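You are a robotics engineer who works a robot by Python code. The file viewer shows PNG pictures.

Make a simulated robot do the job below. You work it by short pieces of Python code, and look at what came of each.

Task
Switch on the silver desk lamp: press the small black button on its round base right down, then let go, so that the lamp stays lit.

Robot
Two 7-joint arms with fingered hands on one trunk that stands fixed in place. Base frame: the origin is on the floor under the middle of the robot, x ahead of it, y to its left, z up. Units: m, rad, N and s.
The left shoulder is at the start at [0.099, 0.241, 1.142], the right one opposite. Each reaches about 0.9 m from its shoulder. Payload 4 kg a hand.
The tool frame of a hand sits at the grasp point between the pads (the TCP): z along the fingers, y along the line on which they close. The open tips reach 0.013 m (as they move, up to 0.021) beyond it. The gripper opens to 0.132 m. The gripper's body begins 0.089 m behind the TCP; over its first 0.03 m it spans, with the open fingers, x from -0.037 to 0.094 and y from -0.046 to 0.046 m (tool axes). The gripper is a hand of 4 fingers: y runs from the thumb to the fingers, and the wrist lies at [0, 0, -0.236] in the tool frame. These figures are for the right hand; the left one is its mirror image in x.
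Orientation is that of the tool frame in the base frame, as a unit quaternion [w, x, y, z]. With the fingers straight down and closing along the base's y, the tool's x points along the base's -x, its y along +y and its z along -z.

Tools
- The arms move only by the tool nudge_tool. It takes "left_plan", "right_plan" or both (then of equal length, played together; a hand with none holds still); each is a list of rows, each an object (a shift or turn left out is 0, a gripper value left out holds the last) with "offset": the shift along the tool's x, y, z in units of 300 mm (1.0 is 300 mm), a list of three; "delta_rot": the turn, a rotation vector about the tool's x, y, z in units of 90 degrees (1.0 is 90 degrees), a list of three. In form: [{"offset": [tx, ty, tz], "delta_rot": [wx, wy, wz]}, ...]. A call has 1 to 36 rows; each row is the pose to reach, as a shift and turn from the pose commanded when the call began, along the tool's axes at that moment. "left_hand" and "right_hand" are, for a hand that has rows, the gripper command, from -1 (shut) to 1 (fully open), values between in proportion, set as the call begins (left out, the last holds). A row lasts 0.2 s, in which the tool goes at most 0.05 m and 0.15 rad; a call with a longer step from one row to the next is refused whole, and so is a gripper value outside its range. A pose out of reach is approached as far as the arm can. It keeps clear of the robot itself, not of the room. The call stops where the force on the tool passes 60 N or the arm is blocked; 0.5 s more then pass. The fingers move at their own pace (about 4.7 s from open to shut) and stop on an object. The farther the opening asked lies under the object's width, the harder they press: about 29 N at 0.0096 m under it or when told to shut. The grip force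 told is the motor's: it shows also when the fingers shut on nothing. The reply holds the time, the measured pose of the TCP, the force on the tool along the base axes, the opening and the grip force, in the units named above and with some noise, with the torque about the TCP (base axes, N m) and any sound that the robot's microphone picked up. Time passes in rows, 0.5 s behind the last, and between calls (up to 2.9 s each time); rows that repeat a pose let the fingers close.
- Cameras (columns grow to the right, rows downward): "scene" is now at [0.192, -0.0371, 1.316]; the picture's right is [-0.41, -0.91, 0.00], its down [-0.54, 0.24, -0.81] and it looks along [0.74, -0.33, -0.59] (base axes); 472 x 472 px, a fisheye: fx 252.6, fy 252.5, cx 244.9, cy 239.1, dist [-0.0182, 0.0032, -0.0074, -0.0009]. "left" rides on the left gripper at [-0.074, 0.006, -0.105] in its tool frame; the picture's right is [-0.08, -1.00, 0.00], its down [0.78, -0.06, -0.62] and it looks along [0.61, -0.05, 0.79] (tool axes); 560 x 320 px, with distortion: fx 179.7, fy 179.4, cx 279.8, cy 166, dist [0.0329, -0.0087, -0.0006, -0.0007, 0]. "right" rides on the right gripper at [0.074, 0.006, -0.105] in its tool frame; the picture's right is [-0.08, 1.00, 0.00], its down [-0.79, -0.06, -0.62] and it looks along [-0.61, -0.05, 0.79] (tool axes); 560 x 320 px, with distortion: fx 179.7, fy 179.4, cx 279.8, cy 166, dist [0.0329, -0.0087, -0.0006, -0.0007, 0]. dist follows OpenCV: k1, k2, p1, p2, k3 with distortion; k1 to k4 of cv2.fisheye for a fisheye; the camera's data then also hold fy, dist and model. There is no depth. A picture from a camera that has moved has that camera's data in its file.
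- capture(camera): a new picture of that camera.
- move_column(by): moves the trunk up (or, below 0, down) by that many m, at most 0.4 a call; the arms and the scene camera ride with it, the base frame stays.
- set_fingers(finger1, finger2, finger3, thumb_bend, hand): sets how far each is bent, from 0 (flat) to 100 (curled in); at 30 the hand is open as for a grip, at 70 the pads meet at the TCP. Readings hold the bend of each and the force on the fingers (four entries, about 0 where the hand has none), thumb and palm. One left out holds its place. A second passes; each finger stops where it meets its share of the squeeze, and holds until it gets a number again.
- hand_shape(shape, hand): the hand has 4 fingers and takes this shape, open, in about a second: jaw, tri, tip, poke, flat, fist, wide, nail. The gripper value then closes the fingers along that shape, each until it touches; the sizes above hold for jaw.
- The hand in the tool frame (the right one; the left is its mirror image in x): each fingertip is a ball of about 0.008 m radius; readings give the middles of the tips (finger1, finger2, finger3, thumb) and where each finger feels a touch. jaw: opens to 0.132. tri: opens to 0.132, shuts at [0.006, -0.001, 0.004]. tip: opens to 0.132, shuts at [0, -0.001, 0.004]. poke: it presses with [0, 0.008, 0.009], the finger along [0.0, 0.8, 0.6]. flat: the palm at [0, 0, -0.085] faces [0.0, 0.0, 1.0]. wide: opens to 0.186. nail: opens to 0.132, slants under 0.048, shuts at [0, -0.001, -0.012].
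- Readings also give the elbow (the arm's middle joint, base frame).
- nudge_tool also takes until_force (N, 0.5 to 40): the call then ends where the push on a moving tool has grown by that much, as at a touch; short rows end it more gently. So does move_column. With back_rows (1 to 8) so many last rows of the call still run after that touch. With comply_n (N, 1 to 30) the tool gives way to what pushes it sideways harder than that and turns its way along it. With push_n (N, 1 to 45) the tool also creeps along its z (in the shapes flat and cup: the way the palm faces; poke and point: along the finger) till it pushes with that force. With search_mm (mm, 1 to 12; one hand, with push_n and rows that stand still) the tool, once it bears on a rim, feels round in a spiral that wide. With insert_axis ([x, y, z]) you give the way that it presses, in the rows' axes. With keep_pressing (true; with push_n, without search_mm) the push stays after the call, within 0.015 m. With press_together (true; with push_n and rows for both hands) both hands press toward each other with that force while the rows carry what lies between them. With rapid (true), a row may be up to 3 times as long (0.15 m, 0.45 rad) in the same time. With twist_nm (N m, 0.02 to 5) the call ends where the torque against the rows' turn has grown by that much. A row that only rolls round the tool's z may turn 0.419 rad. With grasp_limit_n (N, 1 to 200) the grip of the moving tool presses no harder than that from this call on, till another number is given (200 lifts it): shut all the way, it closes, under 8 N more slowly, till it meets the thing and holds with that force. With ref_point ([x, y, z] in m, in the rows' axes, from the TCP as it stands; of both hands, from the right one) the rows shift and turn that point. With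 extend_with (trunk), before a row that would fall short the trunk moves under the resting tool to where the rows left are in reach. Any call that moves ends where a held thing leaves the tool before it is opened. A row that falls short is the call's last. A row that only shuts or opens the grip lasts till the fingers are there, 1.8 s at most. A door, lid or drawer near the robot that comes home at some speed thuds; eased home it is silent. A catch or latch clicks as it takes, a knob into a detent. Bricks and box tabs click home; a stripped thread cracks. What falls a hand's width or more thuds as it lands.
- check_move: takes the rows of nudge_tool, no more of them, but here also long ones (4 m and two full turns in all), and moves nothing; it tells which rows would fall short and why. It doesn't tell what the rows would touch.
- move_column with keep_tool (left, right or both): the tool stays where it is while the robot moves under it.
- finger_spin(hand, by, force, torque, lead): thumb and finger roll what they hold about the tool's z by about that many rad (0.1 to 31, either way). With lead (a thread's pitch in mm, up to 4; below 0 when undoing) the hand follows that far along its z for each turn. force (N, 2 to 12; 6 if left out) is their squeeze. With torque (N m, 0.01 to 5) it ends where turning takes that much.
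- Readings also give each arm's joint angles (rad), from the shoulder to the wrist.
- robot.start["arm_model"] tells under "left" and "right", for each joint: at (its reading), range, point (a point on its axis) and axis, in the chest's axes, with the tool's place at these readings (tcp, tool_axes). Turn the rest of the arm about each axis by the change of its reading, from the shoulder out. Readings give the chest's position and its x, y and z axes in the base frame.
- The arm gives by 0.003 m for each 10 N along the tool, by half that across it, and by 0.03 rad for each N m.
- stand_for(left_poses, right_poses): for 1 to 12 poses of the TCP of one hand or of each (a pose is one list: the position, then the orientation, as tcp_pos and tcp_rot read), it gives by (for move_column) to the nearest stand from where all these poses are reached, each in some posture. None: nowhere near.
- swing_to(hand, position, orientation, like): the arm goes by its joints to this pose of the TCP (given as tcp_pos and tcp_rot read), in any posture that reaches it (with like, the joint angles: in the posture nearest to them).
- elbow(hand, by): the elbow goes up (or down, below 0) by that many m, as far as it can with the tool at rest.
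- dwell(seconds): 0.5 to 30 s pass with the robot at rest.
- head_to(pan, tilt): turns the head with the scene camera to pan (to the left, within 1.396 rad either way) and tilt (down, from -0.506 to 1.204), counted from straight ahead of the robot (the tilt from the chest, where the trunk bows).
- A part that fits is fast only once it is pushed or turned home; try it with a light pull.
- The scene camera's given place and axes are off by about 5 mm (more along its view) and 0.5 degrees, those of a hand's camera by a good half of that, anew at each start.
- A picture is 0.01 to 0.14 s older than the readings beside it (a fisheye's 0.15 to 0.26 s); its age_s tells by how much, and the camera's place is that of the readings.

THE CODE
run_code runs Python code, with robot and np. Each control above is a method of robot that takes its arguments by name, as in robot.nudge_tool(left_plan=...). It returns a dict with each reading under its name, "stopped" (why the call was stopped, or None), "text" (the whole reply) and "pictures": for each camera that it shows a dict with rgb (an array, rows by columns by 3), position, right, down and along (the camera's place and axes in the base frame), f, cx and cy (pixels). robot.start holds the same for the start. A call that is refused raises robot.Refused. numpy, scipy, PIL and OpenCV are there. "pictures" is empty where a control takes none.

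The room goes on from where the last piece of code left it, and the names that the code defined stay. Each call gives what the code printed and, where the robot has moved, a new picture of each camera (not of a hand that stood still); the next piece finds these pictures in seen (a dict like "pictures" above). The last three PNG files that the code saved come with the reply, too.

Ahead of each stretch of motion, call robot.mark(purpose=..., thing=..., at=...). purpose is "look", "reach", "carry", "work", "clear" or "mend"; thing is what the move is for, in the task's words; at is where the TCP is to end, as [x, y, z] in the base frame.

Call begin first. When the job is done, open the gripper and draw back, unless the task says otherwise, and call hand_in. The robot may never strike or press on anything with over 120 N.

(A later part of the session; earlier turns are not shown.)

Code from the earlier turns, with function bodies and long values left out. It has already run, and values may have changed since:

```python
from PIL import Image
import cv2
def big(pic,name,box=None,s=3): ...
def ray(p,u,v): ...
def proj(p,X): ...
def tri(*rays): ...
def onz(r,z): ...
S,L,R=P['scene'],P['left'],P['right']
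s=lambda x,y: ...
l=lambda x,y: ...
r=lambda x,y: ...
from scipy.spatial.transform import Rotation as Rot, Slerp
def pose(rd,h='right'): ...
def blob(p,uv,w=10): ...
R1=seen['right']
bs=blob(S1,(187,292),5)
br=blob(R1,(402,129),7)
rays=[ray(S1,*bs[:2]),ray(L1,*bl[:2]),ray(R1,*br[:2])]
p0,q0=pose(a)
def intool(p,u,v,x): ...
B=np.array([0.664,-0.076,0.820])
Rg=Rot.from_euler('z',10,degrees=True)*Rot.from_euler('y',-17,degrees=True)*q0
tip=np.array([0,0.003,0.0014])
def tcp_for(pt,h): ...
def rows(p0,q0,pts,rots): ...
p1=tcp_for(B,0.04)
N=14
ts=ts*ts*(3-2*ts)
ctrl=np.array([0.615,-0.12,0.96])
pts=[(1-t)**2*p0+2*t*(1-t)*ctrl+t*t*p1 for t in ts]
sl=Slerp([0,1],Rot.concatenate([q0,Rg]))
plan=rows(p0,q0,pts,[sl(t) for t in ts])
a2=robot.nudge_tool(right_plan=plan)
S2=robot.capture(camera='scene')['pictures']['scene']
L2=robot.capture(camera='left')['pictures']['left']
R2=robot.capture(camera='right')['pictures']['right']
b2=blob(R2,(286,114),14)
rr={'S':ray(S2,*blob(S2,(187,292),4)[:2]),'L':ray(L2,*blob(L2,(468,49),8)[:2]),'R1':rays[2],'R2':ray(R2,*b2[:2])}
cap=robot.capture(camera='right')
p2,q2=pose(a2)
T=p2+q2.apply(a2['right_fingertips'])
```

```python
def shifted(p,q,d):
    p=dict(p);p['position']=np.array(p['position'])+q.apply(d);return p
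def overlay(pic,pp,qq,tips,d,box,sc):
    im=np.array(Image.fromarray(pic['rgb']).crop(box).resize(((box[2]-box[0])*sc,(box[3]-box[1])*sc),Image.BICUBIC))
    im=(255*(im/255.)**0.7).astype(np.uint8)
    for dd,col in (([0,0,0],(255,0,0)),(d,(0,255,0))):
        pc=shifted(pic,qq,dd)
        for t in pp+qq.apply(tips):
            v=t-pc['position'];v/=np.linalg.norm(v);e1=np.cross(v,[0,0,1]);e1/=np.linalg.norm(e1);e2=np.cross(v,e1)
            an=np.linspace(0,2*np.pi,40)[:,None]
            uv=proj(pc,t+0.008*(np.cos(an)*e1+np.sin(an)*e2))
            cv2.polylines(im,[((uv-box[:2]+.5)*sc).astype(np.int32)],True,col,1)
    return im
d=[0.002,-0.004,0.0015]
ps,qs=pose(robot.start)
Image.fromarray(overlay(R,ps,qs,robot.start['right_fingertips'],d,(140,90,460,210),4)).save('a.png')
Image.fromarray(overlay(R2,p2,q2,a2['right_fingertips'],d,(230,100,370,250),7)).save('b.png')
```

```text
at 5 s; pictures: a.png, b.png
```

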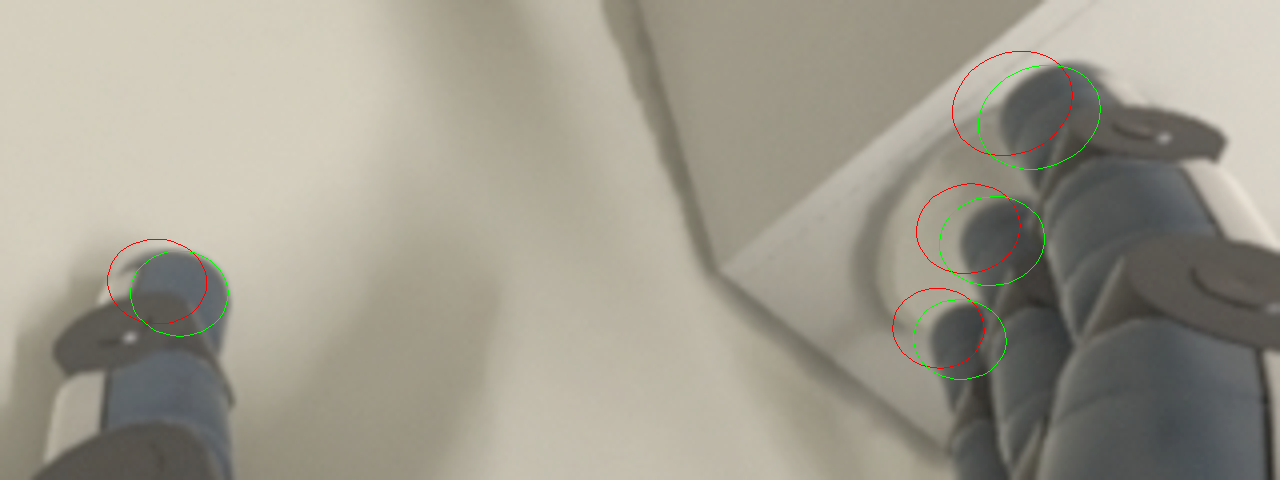

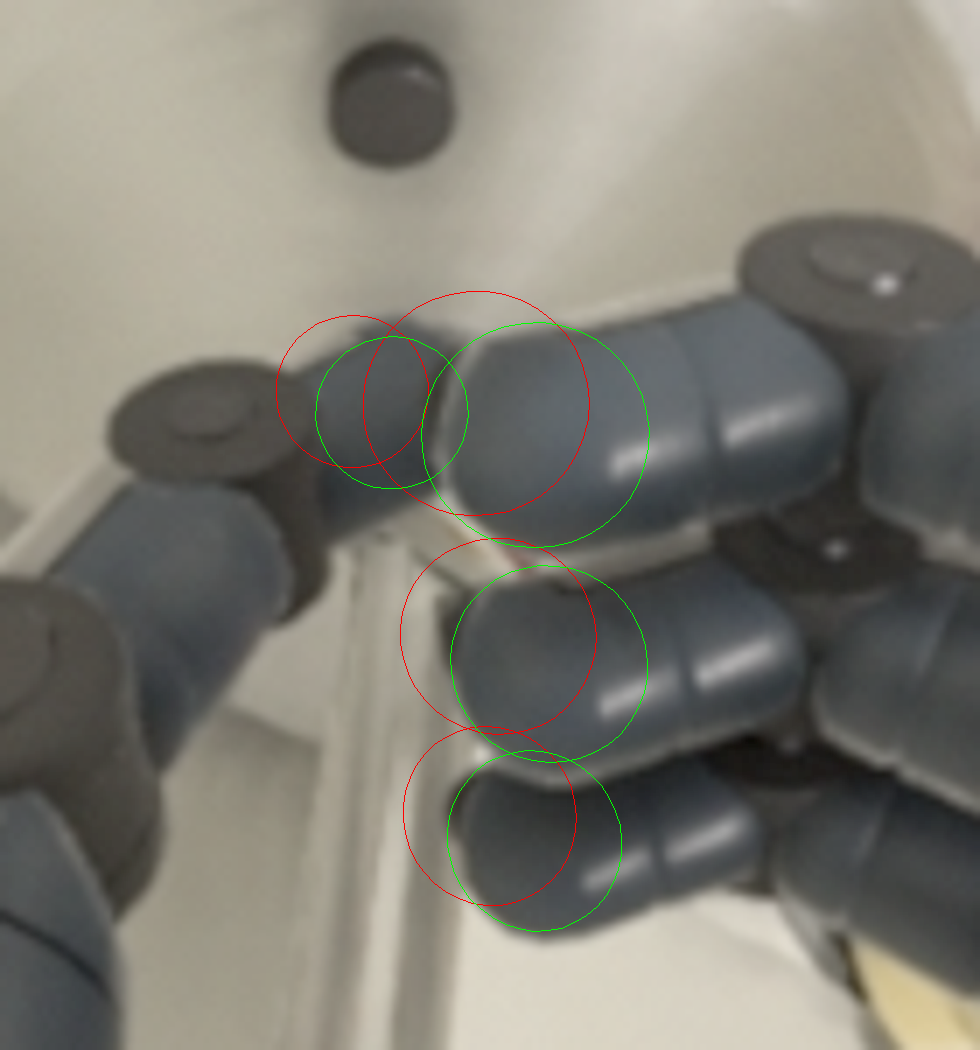

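```python
d=[0.002,-0.0048,0.0015]
r1=ray(shifted(R1,q0,d),*br[:2]);r2=ray(shifted(R2,q2,d),*b2[:2]);r2t=ray(shifted(R2,q2,d),285.4,115.7)
print(tri(r1,r2),tri(rr['L'],r2),tri(rr['L'],rr['S'],r1,r2))
print([onz(r2t,z) for z in (0.815,0.818,0.821,0.824)])
print('thumb',T[3],'cmd',p1,'meas',p2)
```

```text
(array([ 0.6607, -0.0763,  0.821 ]), [0.0007, 0.0007]) (array([ 0.6641, -0.0771,  0.8182]), [0.0019, 0.0019]) (array([ 0.6627, -0.0766,  0.8188]), [0.0031, 0.0021, 0.002, 0.001])
[array([ 0.6664, -0.0752,  0.815 ]), array([ 0.664 , -0.0756,  0.818 ]), array([ 0.6616, -0.076 ,  0.821 ]), array([ 0.6592, -0.0765,  0.824 ])]
thumb [ 0.66412802 -0.07665628  0.86582511] cmd [ 0.66411784 -0.0790255   0.86933883] meas [ 0.6633 -0.0769  0.8687]
at 5 s; pictures: none, as the robot has not moved
```

```python
dz=[0.005,0.010,0.015,0.020,0.025,0.029,0.032]+list(0.032+0.0015*np.arange(1,15))
corr=np.array([-0.002,0.0015,0])
pts=[p1+corr*min(1,z/0.02)-[0,0,z] for z in dz]
robot.mark(purpose="work",thing="small black button on the lamp's base",at=(p1+corr-[0,0,0.043]).round(4).tolist())
a3=robot.nudge_tool(right_plan=rows(p1,Rg,pts,[Rg]*len(pts)),until_force=8)
print(a3['text'])
p3,q3=pose(a3);print(p3+q3.apply(a3['right_fingertips']))
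R3=robot.capture(camera='right')['pictures']['right'];big(R3,'a.png',(200,90,380,220),6)
```

```text
t: 7.7
left_tcp_pos: [0.6022, 0.2176, 1.0592]
left_tcp_rot: [0.0, 0.0, 1.0, 0.0]
left_contact_force: [-0.6, -0.1, 0.6]
left_ft_torque: [0.01, 0.0, 0.0]
left_opening: 0.1318
left_grip_force: 0.0
left_shape: jaw
left_bend: [30.0, 30.0, 30.0, 30.0]
left_finger forces: [0.1, 0.0, 0.0, 0.1, 0.1, 0.1]
left_fingertips: [[-0.0231, 0.0736, 0.0051], [-0.0005, 0.0741, 0.0048], [0.0231, 0.0737, 0.0054], [-0.0003, -0.0756, 0.0039]]
left_joint angles: [2.772, -0.099, -0.047, 1.489, 0.122, -1.094, 1.527]
left_elbow: [0.3062, 0.2101, 1.4122]
right_tcp_pos: [0.6617, -0.0768, 0.8389]
right_tcp_rot: [0.145, -0.087, 0.985, 0.014]
right_contact_force: [-0.3, -0.1, 2.7]
right_ft_torque: [0.02, -0.01, 0.01]
right_opening: 0.0002
right_grip_force: 0.1
right_shape: poke
right_bend: [81.0, 80.0, 81.0, 34.0]
right_finger forces: [0.1, 0.0, 0.1, 0.1, 2.2, 0.0]
right_fingertips: [[0.023, 0.0106, -0.0327], [-0.0004, 0.012, -0.0329], [-0.0232, 0.011, -0.0337], [0.0003, 0.0005, 0.0041]]
right_touch: [-, -, -, [0.0063, 0.0036, 0.0139]]
right_joint angles: [2.262, 0.024, 0.49, 1.508, 2.133, 0.52, 2.431]
right_elbow: [0.4144, -0.2369, 1.2808]
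right joints allow a turn about the tool's z of: [1.047, -5.585]
trunk travel left (down, up): [-0.156, 0.195]
chest position: [0.0799, -0.0004, 1.1446]
chest axes: [[0.9816, 0.0, -0.191], [0.0, 1.0, 0.0], [0.191, 0.0, 0.9816]]
head pan, tilt: [-0.424, 0.628]
heard: click
stopped in row 11 (right hand): the force on the tool changed by as much as was asked; the commanded pose now lies on the row's line, as far along as the tool got
[[ 0.62888479 -0.07194575  0.8636032 ]
 [ 0.6506427  -0.06665871  0.87054586]
 [ 0.67208636 -0.06386657  0.87788435]
 [ 0.66249168 -0.07614129  0.83488885]]
at 8 s; pictures: scene, right, a.png
```

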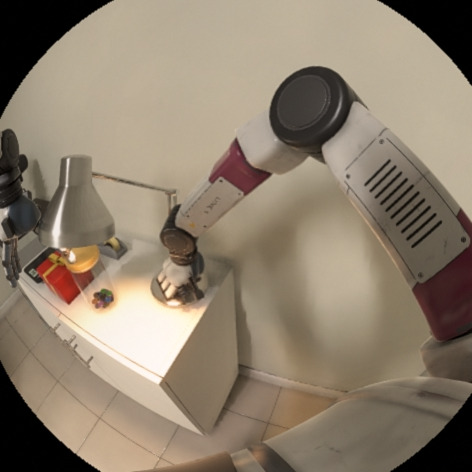

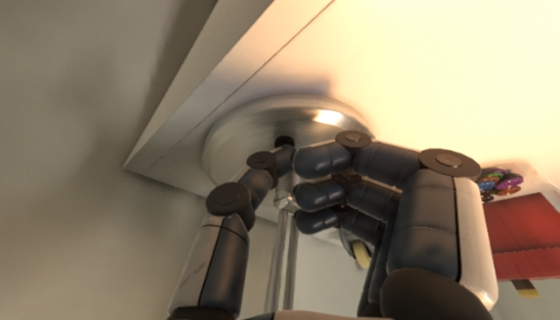

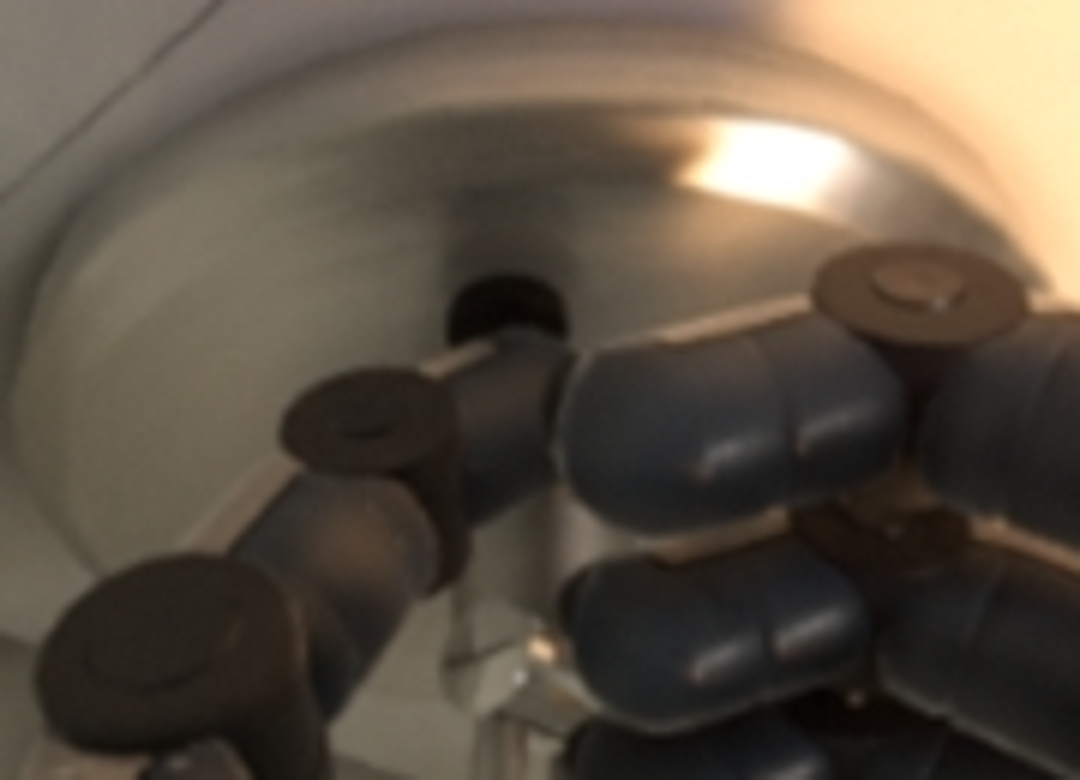

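```python
pe=np.array([0.56,-0.19,0.98])
N=11
ts=np.arange(1,N+1)/N;ts=ts*ts*(3-2*ts)
c1=p3+[0,0,0.06];c2=np.array([0.62,-0.11,0.94])
pts=[(1-t)**3*p3+3*t*(1-t)**2*c1+3*t*t*(1-t)*c2+t**3*pe for t in ts]
robot.mark(purpose="clear",thing="small black button on the lamp's base",at=pe.tolist())
a4=robot.nudge_tool(right_plan=rows(p3,Rg,pts,[Rg]*N))
print(a4['text'])
```

```text
t: 10.5
left_tcp_pos: [0.6026, 0.2175, 1.0589]
left_tcp_rot: [0.0, 0.0, 1.0, 0.0]
left_contact_force: [0.9, -0.1, -0.1]
left_ft_torque: [-0.03, 0.02, 0.02]
left_opening: 0.1318
left_grip_force: 0.1
left_shape: jaw
left_bend: [30.0, 30.0, 30.0, 30.0]
left_finger forces: [0.0, 0.0, 0.0, 0.0, 0.0, 0.0]
left_fingertips: [[-0.0231, 0.0736, 0.0051], [-0.0005, 0.0741, 0.0048], [0.0231, 0.0737, 0.0054], [-0.0003, -0.0756, 0.0039]]
left_joint angles: [2.772, -0.099, -0.047, 1.489, 0.122, -1.094, 1.527]
left_elbow: [0.3062, 0.2101, 1.4122]
right_tcp_pos: [0.5566, -0.1913, 0.9775]
right_tcp_rot: [0.147, -0.087, 0.985, 0.013]
right_contact_force: [0.0, -0.4, -0.5]
right_ft_torque: [0.02, 0.03, 0.02]
right_opening: 0.0002
right_grip_force: 0.0
right_shape: poke
right_bend: [81.0, 80.0, 81.0, 34.0]
right_finger forces: [0.1, 0.0, 0.1, 0.1, 0.0, 0.0]
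right_fingertips: [[0.023, 0.0106, -0.0327], [-0.0004, 0.012, -0.0329], [-0.0232, 0.011, -0.0337], [-0.0005, -0.0006, 0.0043]]
right_joint angles: [2.777, 0.382, 0.417, 2.046, 2.103, 0.599, 2.368]
right_elbow: [0.2928, -0.3576, 1.3991]
right joints allow a turn about the tool's z of: [1.222, -5.585]
trunk travel left (down, up): [-0.156, 0.195]
chest position: [0.0802, -0.0004, 1.1446]
chest axes: [[0.9815, 0.0, -0.1912], [0.0, 1.0, 0.0], [0.1912, 0.0, 0.9815]]
head pan, tilt: [-0.424, 0.628]
at 10 s; pictures: scene, right
```

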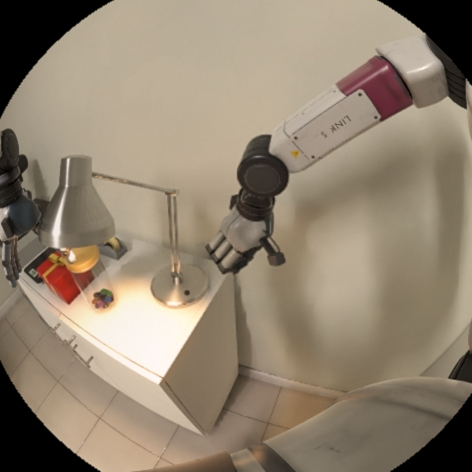

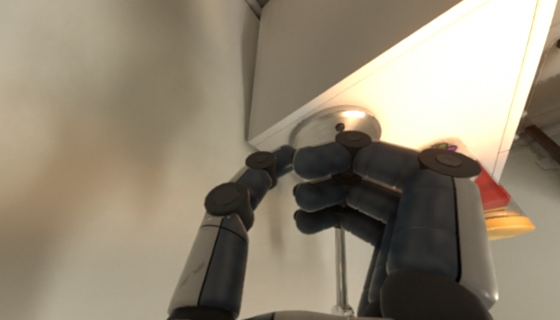

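```python
a5=robot.hand_shape(shape="jaw",hand="right")
print({k:a5[k] for k in ['t','right_opening','right_contact_force','right_finger forces','stopped']})
S5=robot.capture(camera='scene')['pictures']['scene']
print(blob(S5,(187,292),5),bs)
Image.fromarray(np.hstack([S['rgb'][130:440,:260],S5['rgb'][130:440,:260]])).resize((1300,775),Image.BICUBIC).save('a.png')
```

```text
{'t': 11.4, 'right_opening': 0.1311, 'right_contact_force': [-0.3, 0.6, 0.4], 'right_finger forces': [0.0, 0.0, 0.0, 0.0, 0.0, 0.0], 'stopped': None}
(np.float64(186.64267314344593), np.float64(292.22734967248107), np.float64(20.309417040358746)) (np.float64(186.55783456624076), np.float64(292.2636180228648), np.float64(19.82666666666667))
at 11 s; pictures: scene, right, a.png
```

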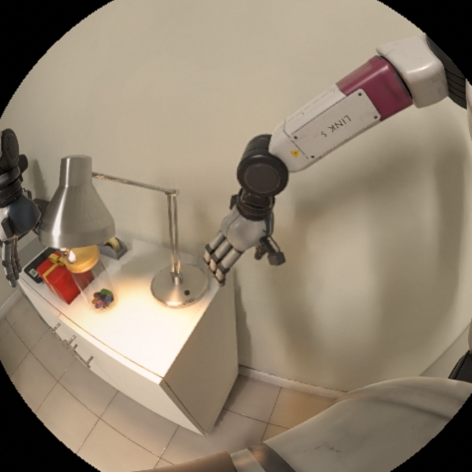

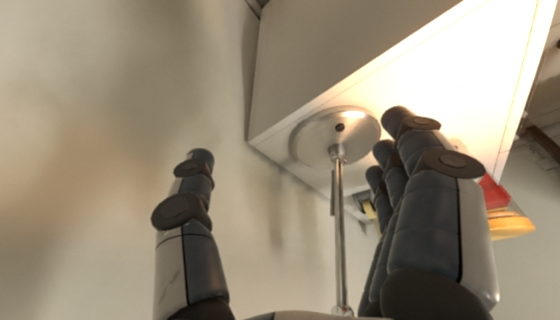

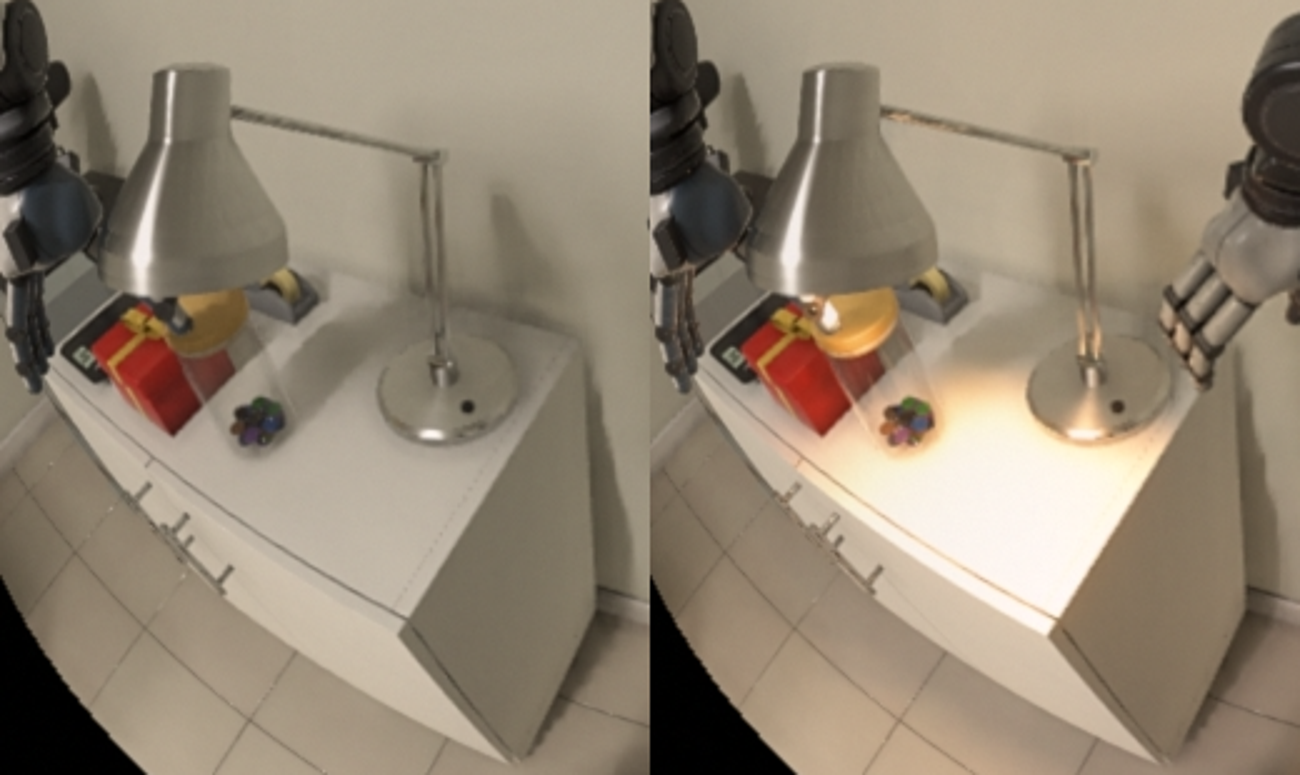

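```python
from scipy.optimize import least_squares
L5=robot.capture(camera='left')['pictures']['left'];big(L5,'a.png',None,2)
rim=[s(160,440),s(200,467),s(260,476),s(330,470),s(400,455),s(445,432),s(461,412)]+[ray(L,u/2,v/2) for u,v in [(845,615),(890,565),(960,518),(1030,487),(1110,465)]]
def res(x): return [np.linalg.norm((o+d*(x[2]-o[2])/d[2])[:2]-x[:2])-x[3] for o,d in rim]
f=least_squares(res,[0.56,0.09,1.12,0.075]);print(f.x,np.round(f.fun,4))
pl,ql=pose(a5,'left')
for t in ([0,-0.085,0],[0,-0.06,-0.06],[0.04,-0.046,-0.089],[0.04,-0.046,-0.138]):
    X=pl+ql.apply(t);print(X.round(3),np.hypot(np.linalg.norm(X[:2]-f.x[:2])-f.x[3],X[2]-f.x[2]).round(3))
```

```text
[0.60693754 0.04937717 1.14434193 0.12686384] [-0.001  -0.      0.0014  0.0029  0.005   0.0007 -0.0077 -0.0074 -0.0002
  0.0031  0.003   0.0002]
[0.602 0.133 1.059] 0.096
[0.602 0.158 1.119] 0.031
[0.562 0.172 1.148] 0.005
[0.562 0.172 1.197] 0.053
at 11 s; pictures: a.png
```

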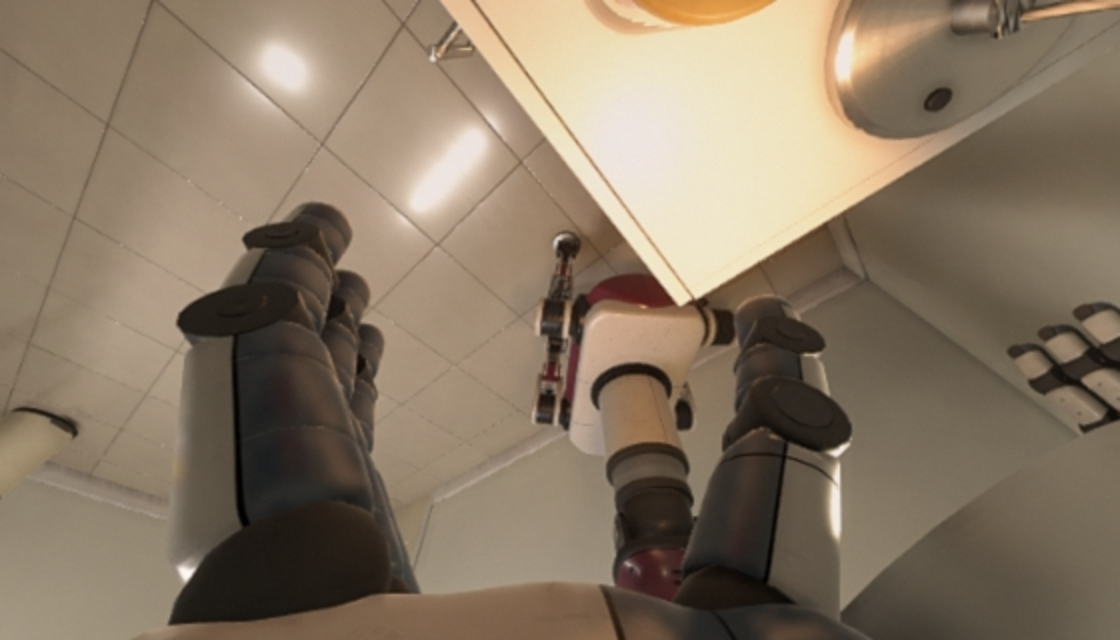

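```python
rim2=rim+[s(157,425),s(462,395)]
def circ(x):
    ax=np.array([x[4],x[5],1.]);ax/=np.linalg.norm(ax);e1=np.cross(ax,[1,0,0]);e1/=np.linalg.norm(e1);e2=np.cross(ax,e1)
    an=np.linspace(0,2*np.pi,3000)[:,None];return x[:3]+x[3]*(np.cos(an)*e1+np.sin(an)*e2),ax
def res(x):
    C,ax=circ(x);out=[]
    for o,d in rim2:
        v=C-o;v/=np.linalg.norm(v,axis=1)[:,None];out.append(np.linalg.norm(v-d,axis=1).min())
    uv=proj(S,C);out+=[(uv[:,0].min()-157/4)/250,(uv[:,0].max()-462/4)/250]
    o,d=s(308,110);n=np.cross(d,ax);out.append((x[:3]-o)@n/np.linalg.norm(n)/0.4)
    return out
for x0 in ([0.55,0.09,1.12,0.075,0.1,-0.1],[0.52,0.08,1.14,0.07,0.2,-0.2]):
    f=least_squares(res,x0,diff_step=1e-3);C,ax=circ(f.x);print(f.x.round(3),np.abs(f.fun).max().round(4))
    print([np.linalg.norm(C-(pl+ql.apply(t)),axis=1).min().round(3) for t in ([0.008,-0.085,0],[0.01,-0.06,-0.05],[0.01,-0.046,-0.089],[0.04,-0.046,-0.089])])
print('jar lid',tri(s(335,505),ray(R,280+870/3,630/3)),onz(s(335,505),0.97))
```

```text
[ 0.593  0.1    1.121  0.074 -0.015 -0.3  ] 0.0147
[np.float64(0.091), np.float64(0.035), np.float64(0.006), np.float64(0.01)]
[ 0.543  0.089  1.13   0.064  0.282 -0.245] 0.0077
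[np.float64(0.064), np.float64(0.03), np.float64(0.035), np.float64(0.023)]
jar lid (array([0.7607, 0.1723, 0.9591]), [0.0095, 0.0095]) [0.7264 0.1612 0.97  ]
at 11 s; pictures: none, as the robot has not moved
```

```python
ts=np.arange(1,6)/5;ts=ts*ts*(3-2*ts)
planL=[{'offset':[0,0.09*t/0.3,0]} for t in ts]
chk=robot.check_move(left_plan=planL)['text'];print(chk)
if 'every row is in reach' in chk:
    robot.mark(purpose="clear",thing="silver desk lamp",at=(pl+[0,0.09,0]).round(4).tolist())
    a6=robot.nudge_tool(left_plan=planL);print(a6['text'])
```

```text
every row is in reach
left fingertips at the last pose, as now bent (base frame): [[0.625, 0.382, 1.054], [0.602, 0.382, 1.054], [0.579, 0.382, 1.054], [0.603, 0.232, 1.055]]
t: 12.8
left_tcp_pos: [0.6033, 0.3072, 1.0602]
left_tcp_rot: [0.0, -0.001, 1.0, -0.001]
left_contact_force: [0.1, 0.0, 0.0]
left_ft_torque: [-0.04, -0.01, 0.01]
left_opening: 0.1318
left_grip_force: 0.0
left_shape: jaw
left_bend: [30.0, 30.0, 30.0, 30.0]
left_finger forces: [0.0, 0.0, 0.0, 0.0, 0.0, 0.0]
left_fingertips: [[-0.0231, 0.0736, 0.0051], [-0.0005, 0.0741, 0.0048], [0.0231, 0.0737, 0.0054], [-0.0003, -0.0756, 0.0039]]
left_joint angles: [2.758, 0.038, -0.15, 1.466, 0.058, -1.101, 1.398]
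left_elbow: [0.3116, 0.2603, 1.4119]
right_tcp_pos: [0.5565, -0.1908, 0.9774]
right_tcp_rot: [0.148, -0.087, 0.985, 0.014]
right_contact_force: [0.5, -0.2, -0.3]
right_ft_torque: [0.03, -0.02, -0.01]
right_opening: 0.1314
right_grip_force: 0.0
right_shape: jaw
right_bend: [30.0, 30.0, 30.0, 29.0]
right_finger forces: [0.1, 0.0, 0.1, 0.0, 0.0, 0.0]
right_fingertips: [[0.0231, 0.0739, 0.005], [-0.0004, 0.0743, 0.005], [-0.0228, 0.0743, 0.0051], [0.0007, -0.0761, 0.0042]]
right_joint angles: [2.775, 0.38, 0.419, 2.044, 2.103, 0.599, 2.37]
right_elbow: [0.2919, -0.3549, 1.4019]
left joints allow a turn about the tool's z of: [5.061, -1.92]
trunk travel left (down, up): [-0.156, 0.195]
chest position: [0.08, -0.0003, 1.1447]
chest axes: [[0.9816, 0.0, -0.1909], [0.0, 1.0, -0.0001], [0.1909, 0.0001, 0.9816]]
head pan, tilt: [-0.424, 0.628]
at 13 s; pictures: scene, left
```

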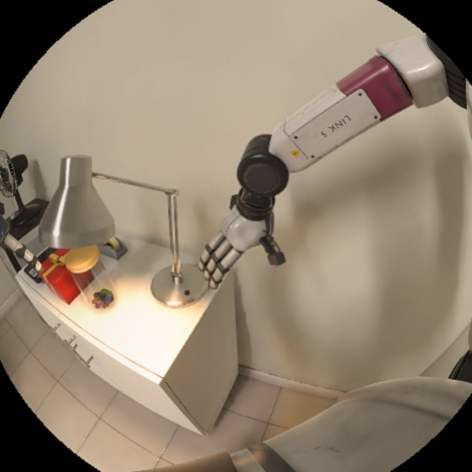

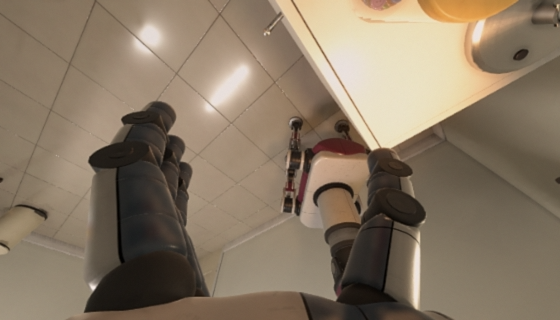

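Request:
hand_in()

```text
Handed in.
```

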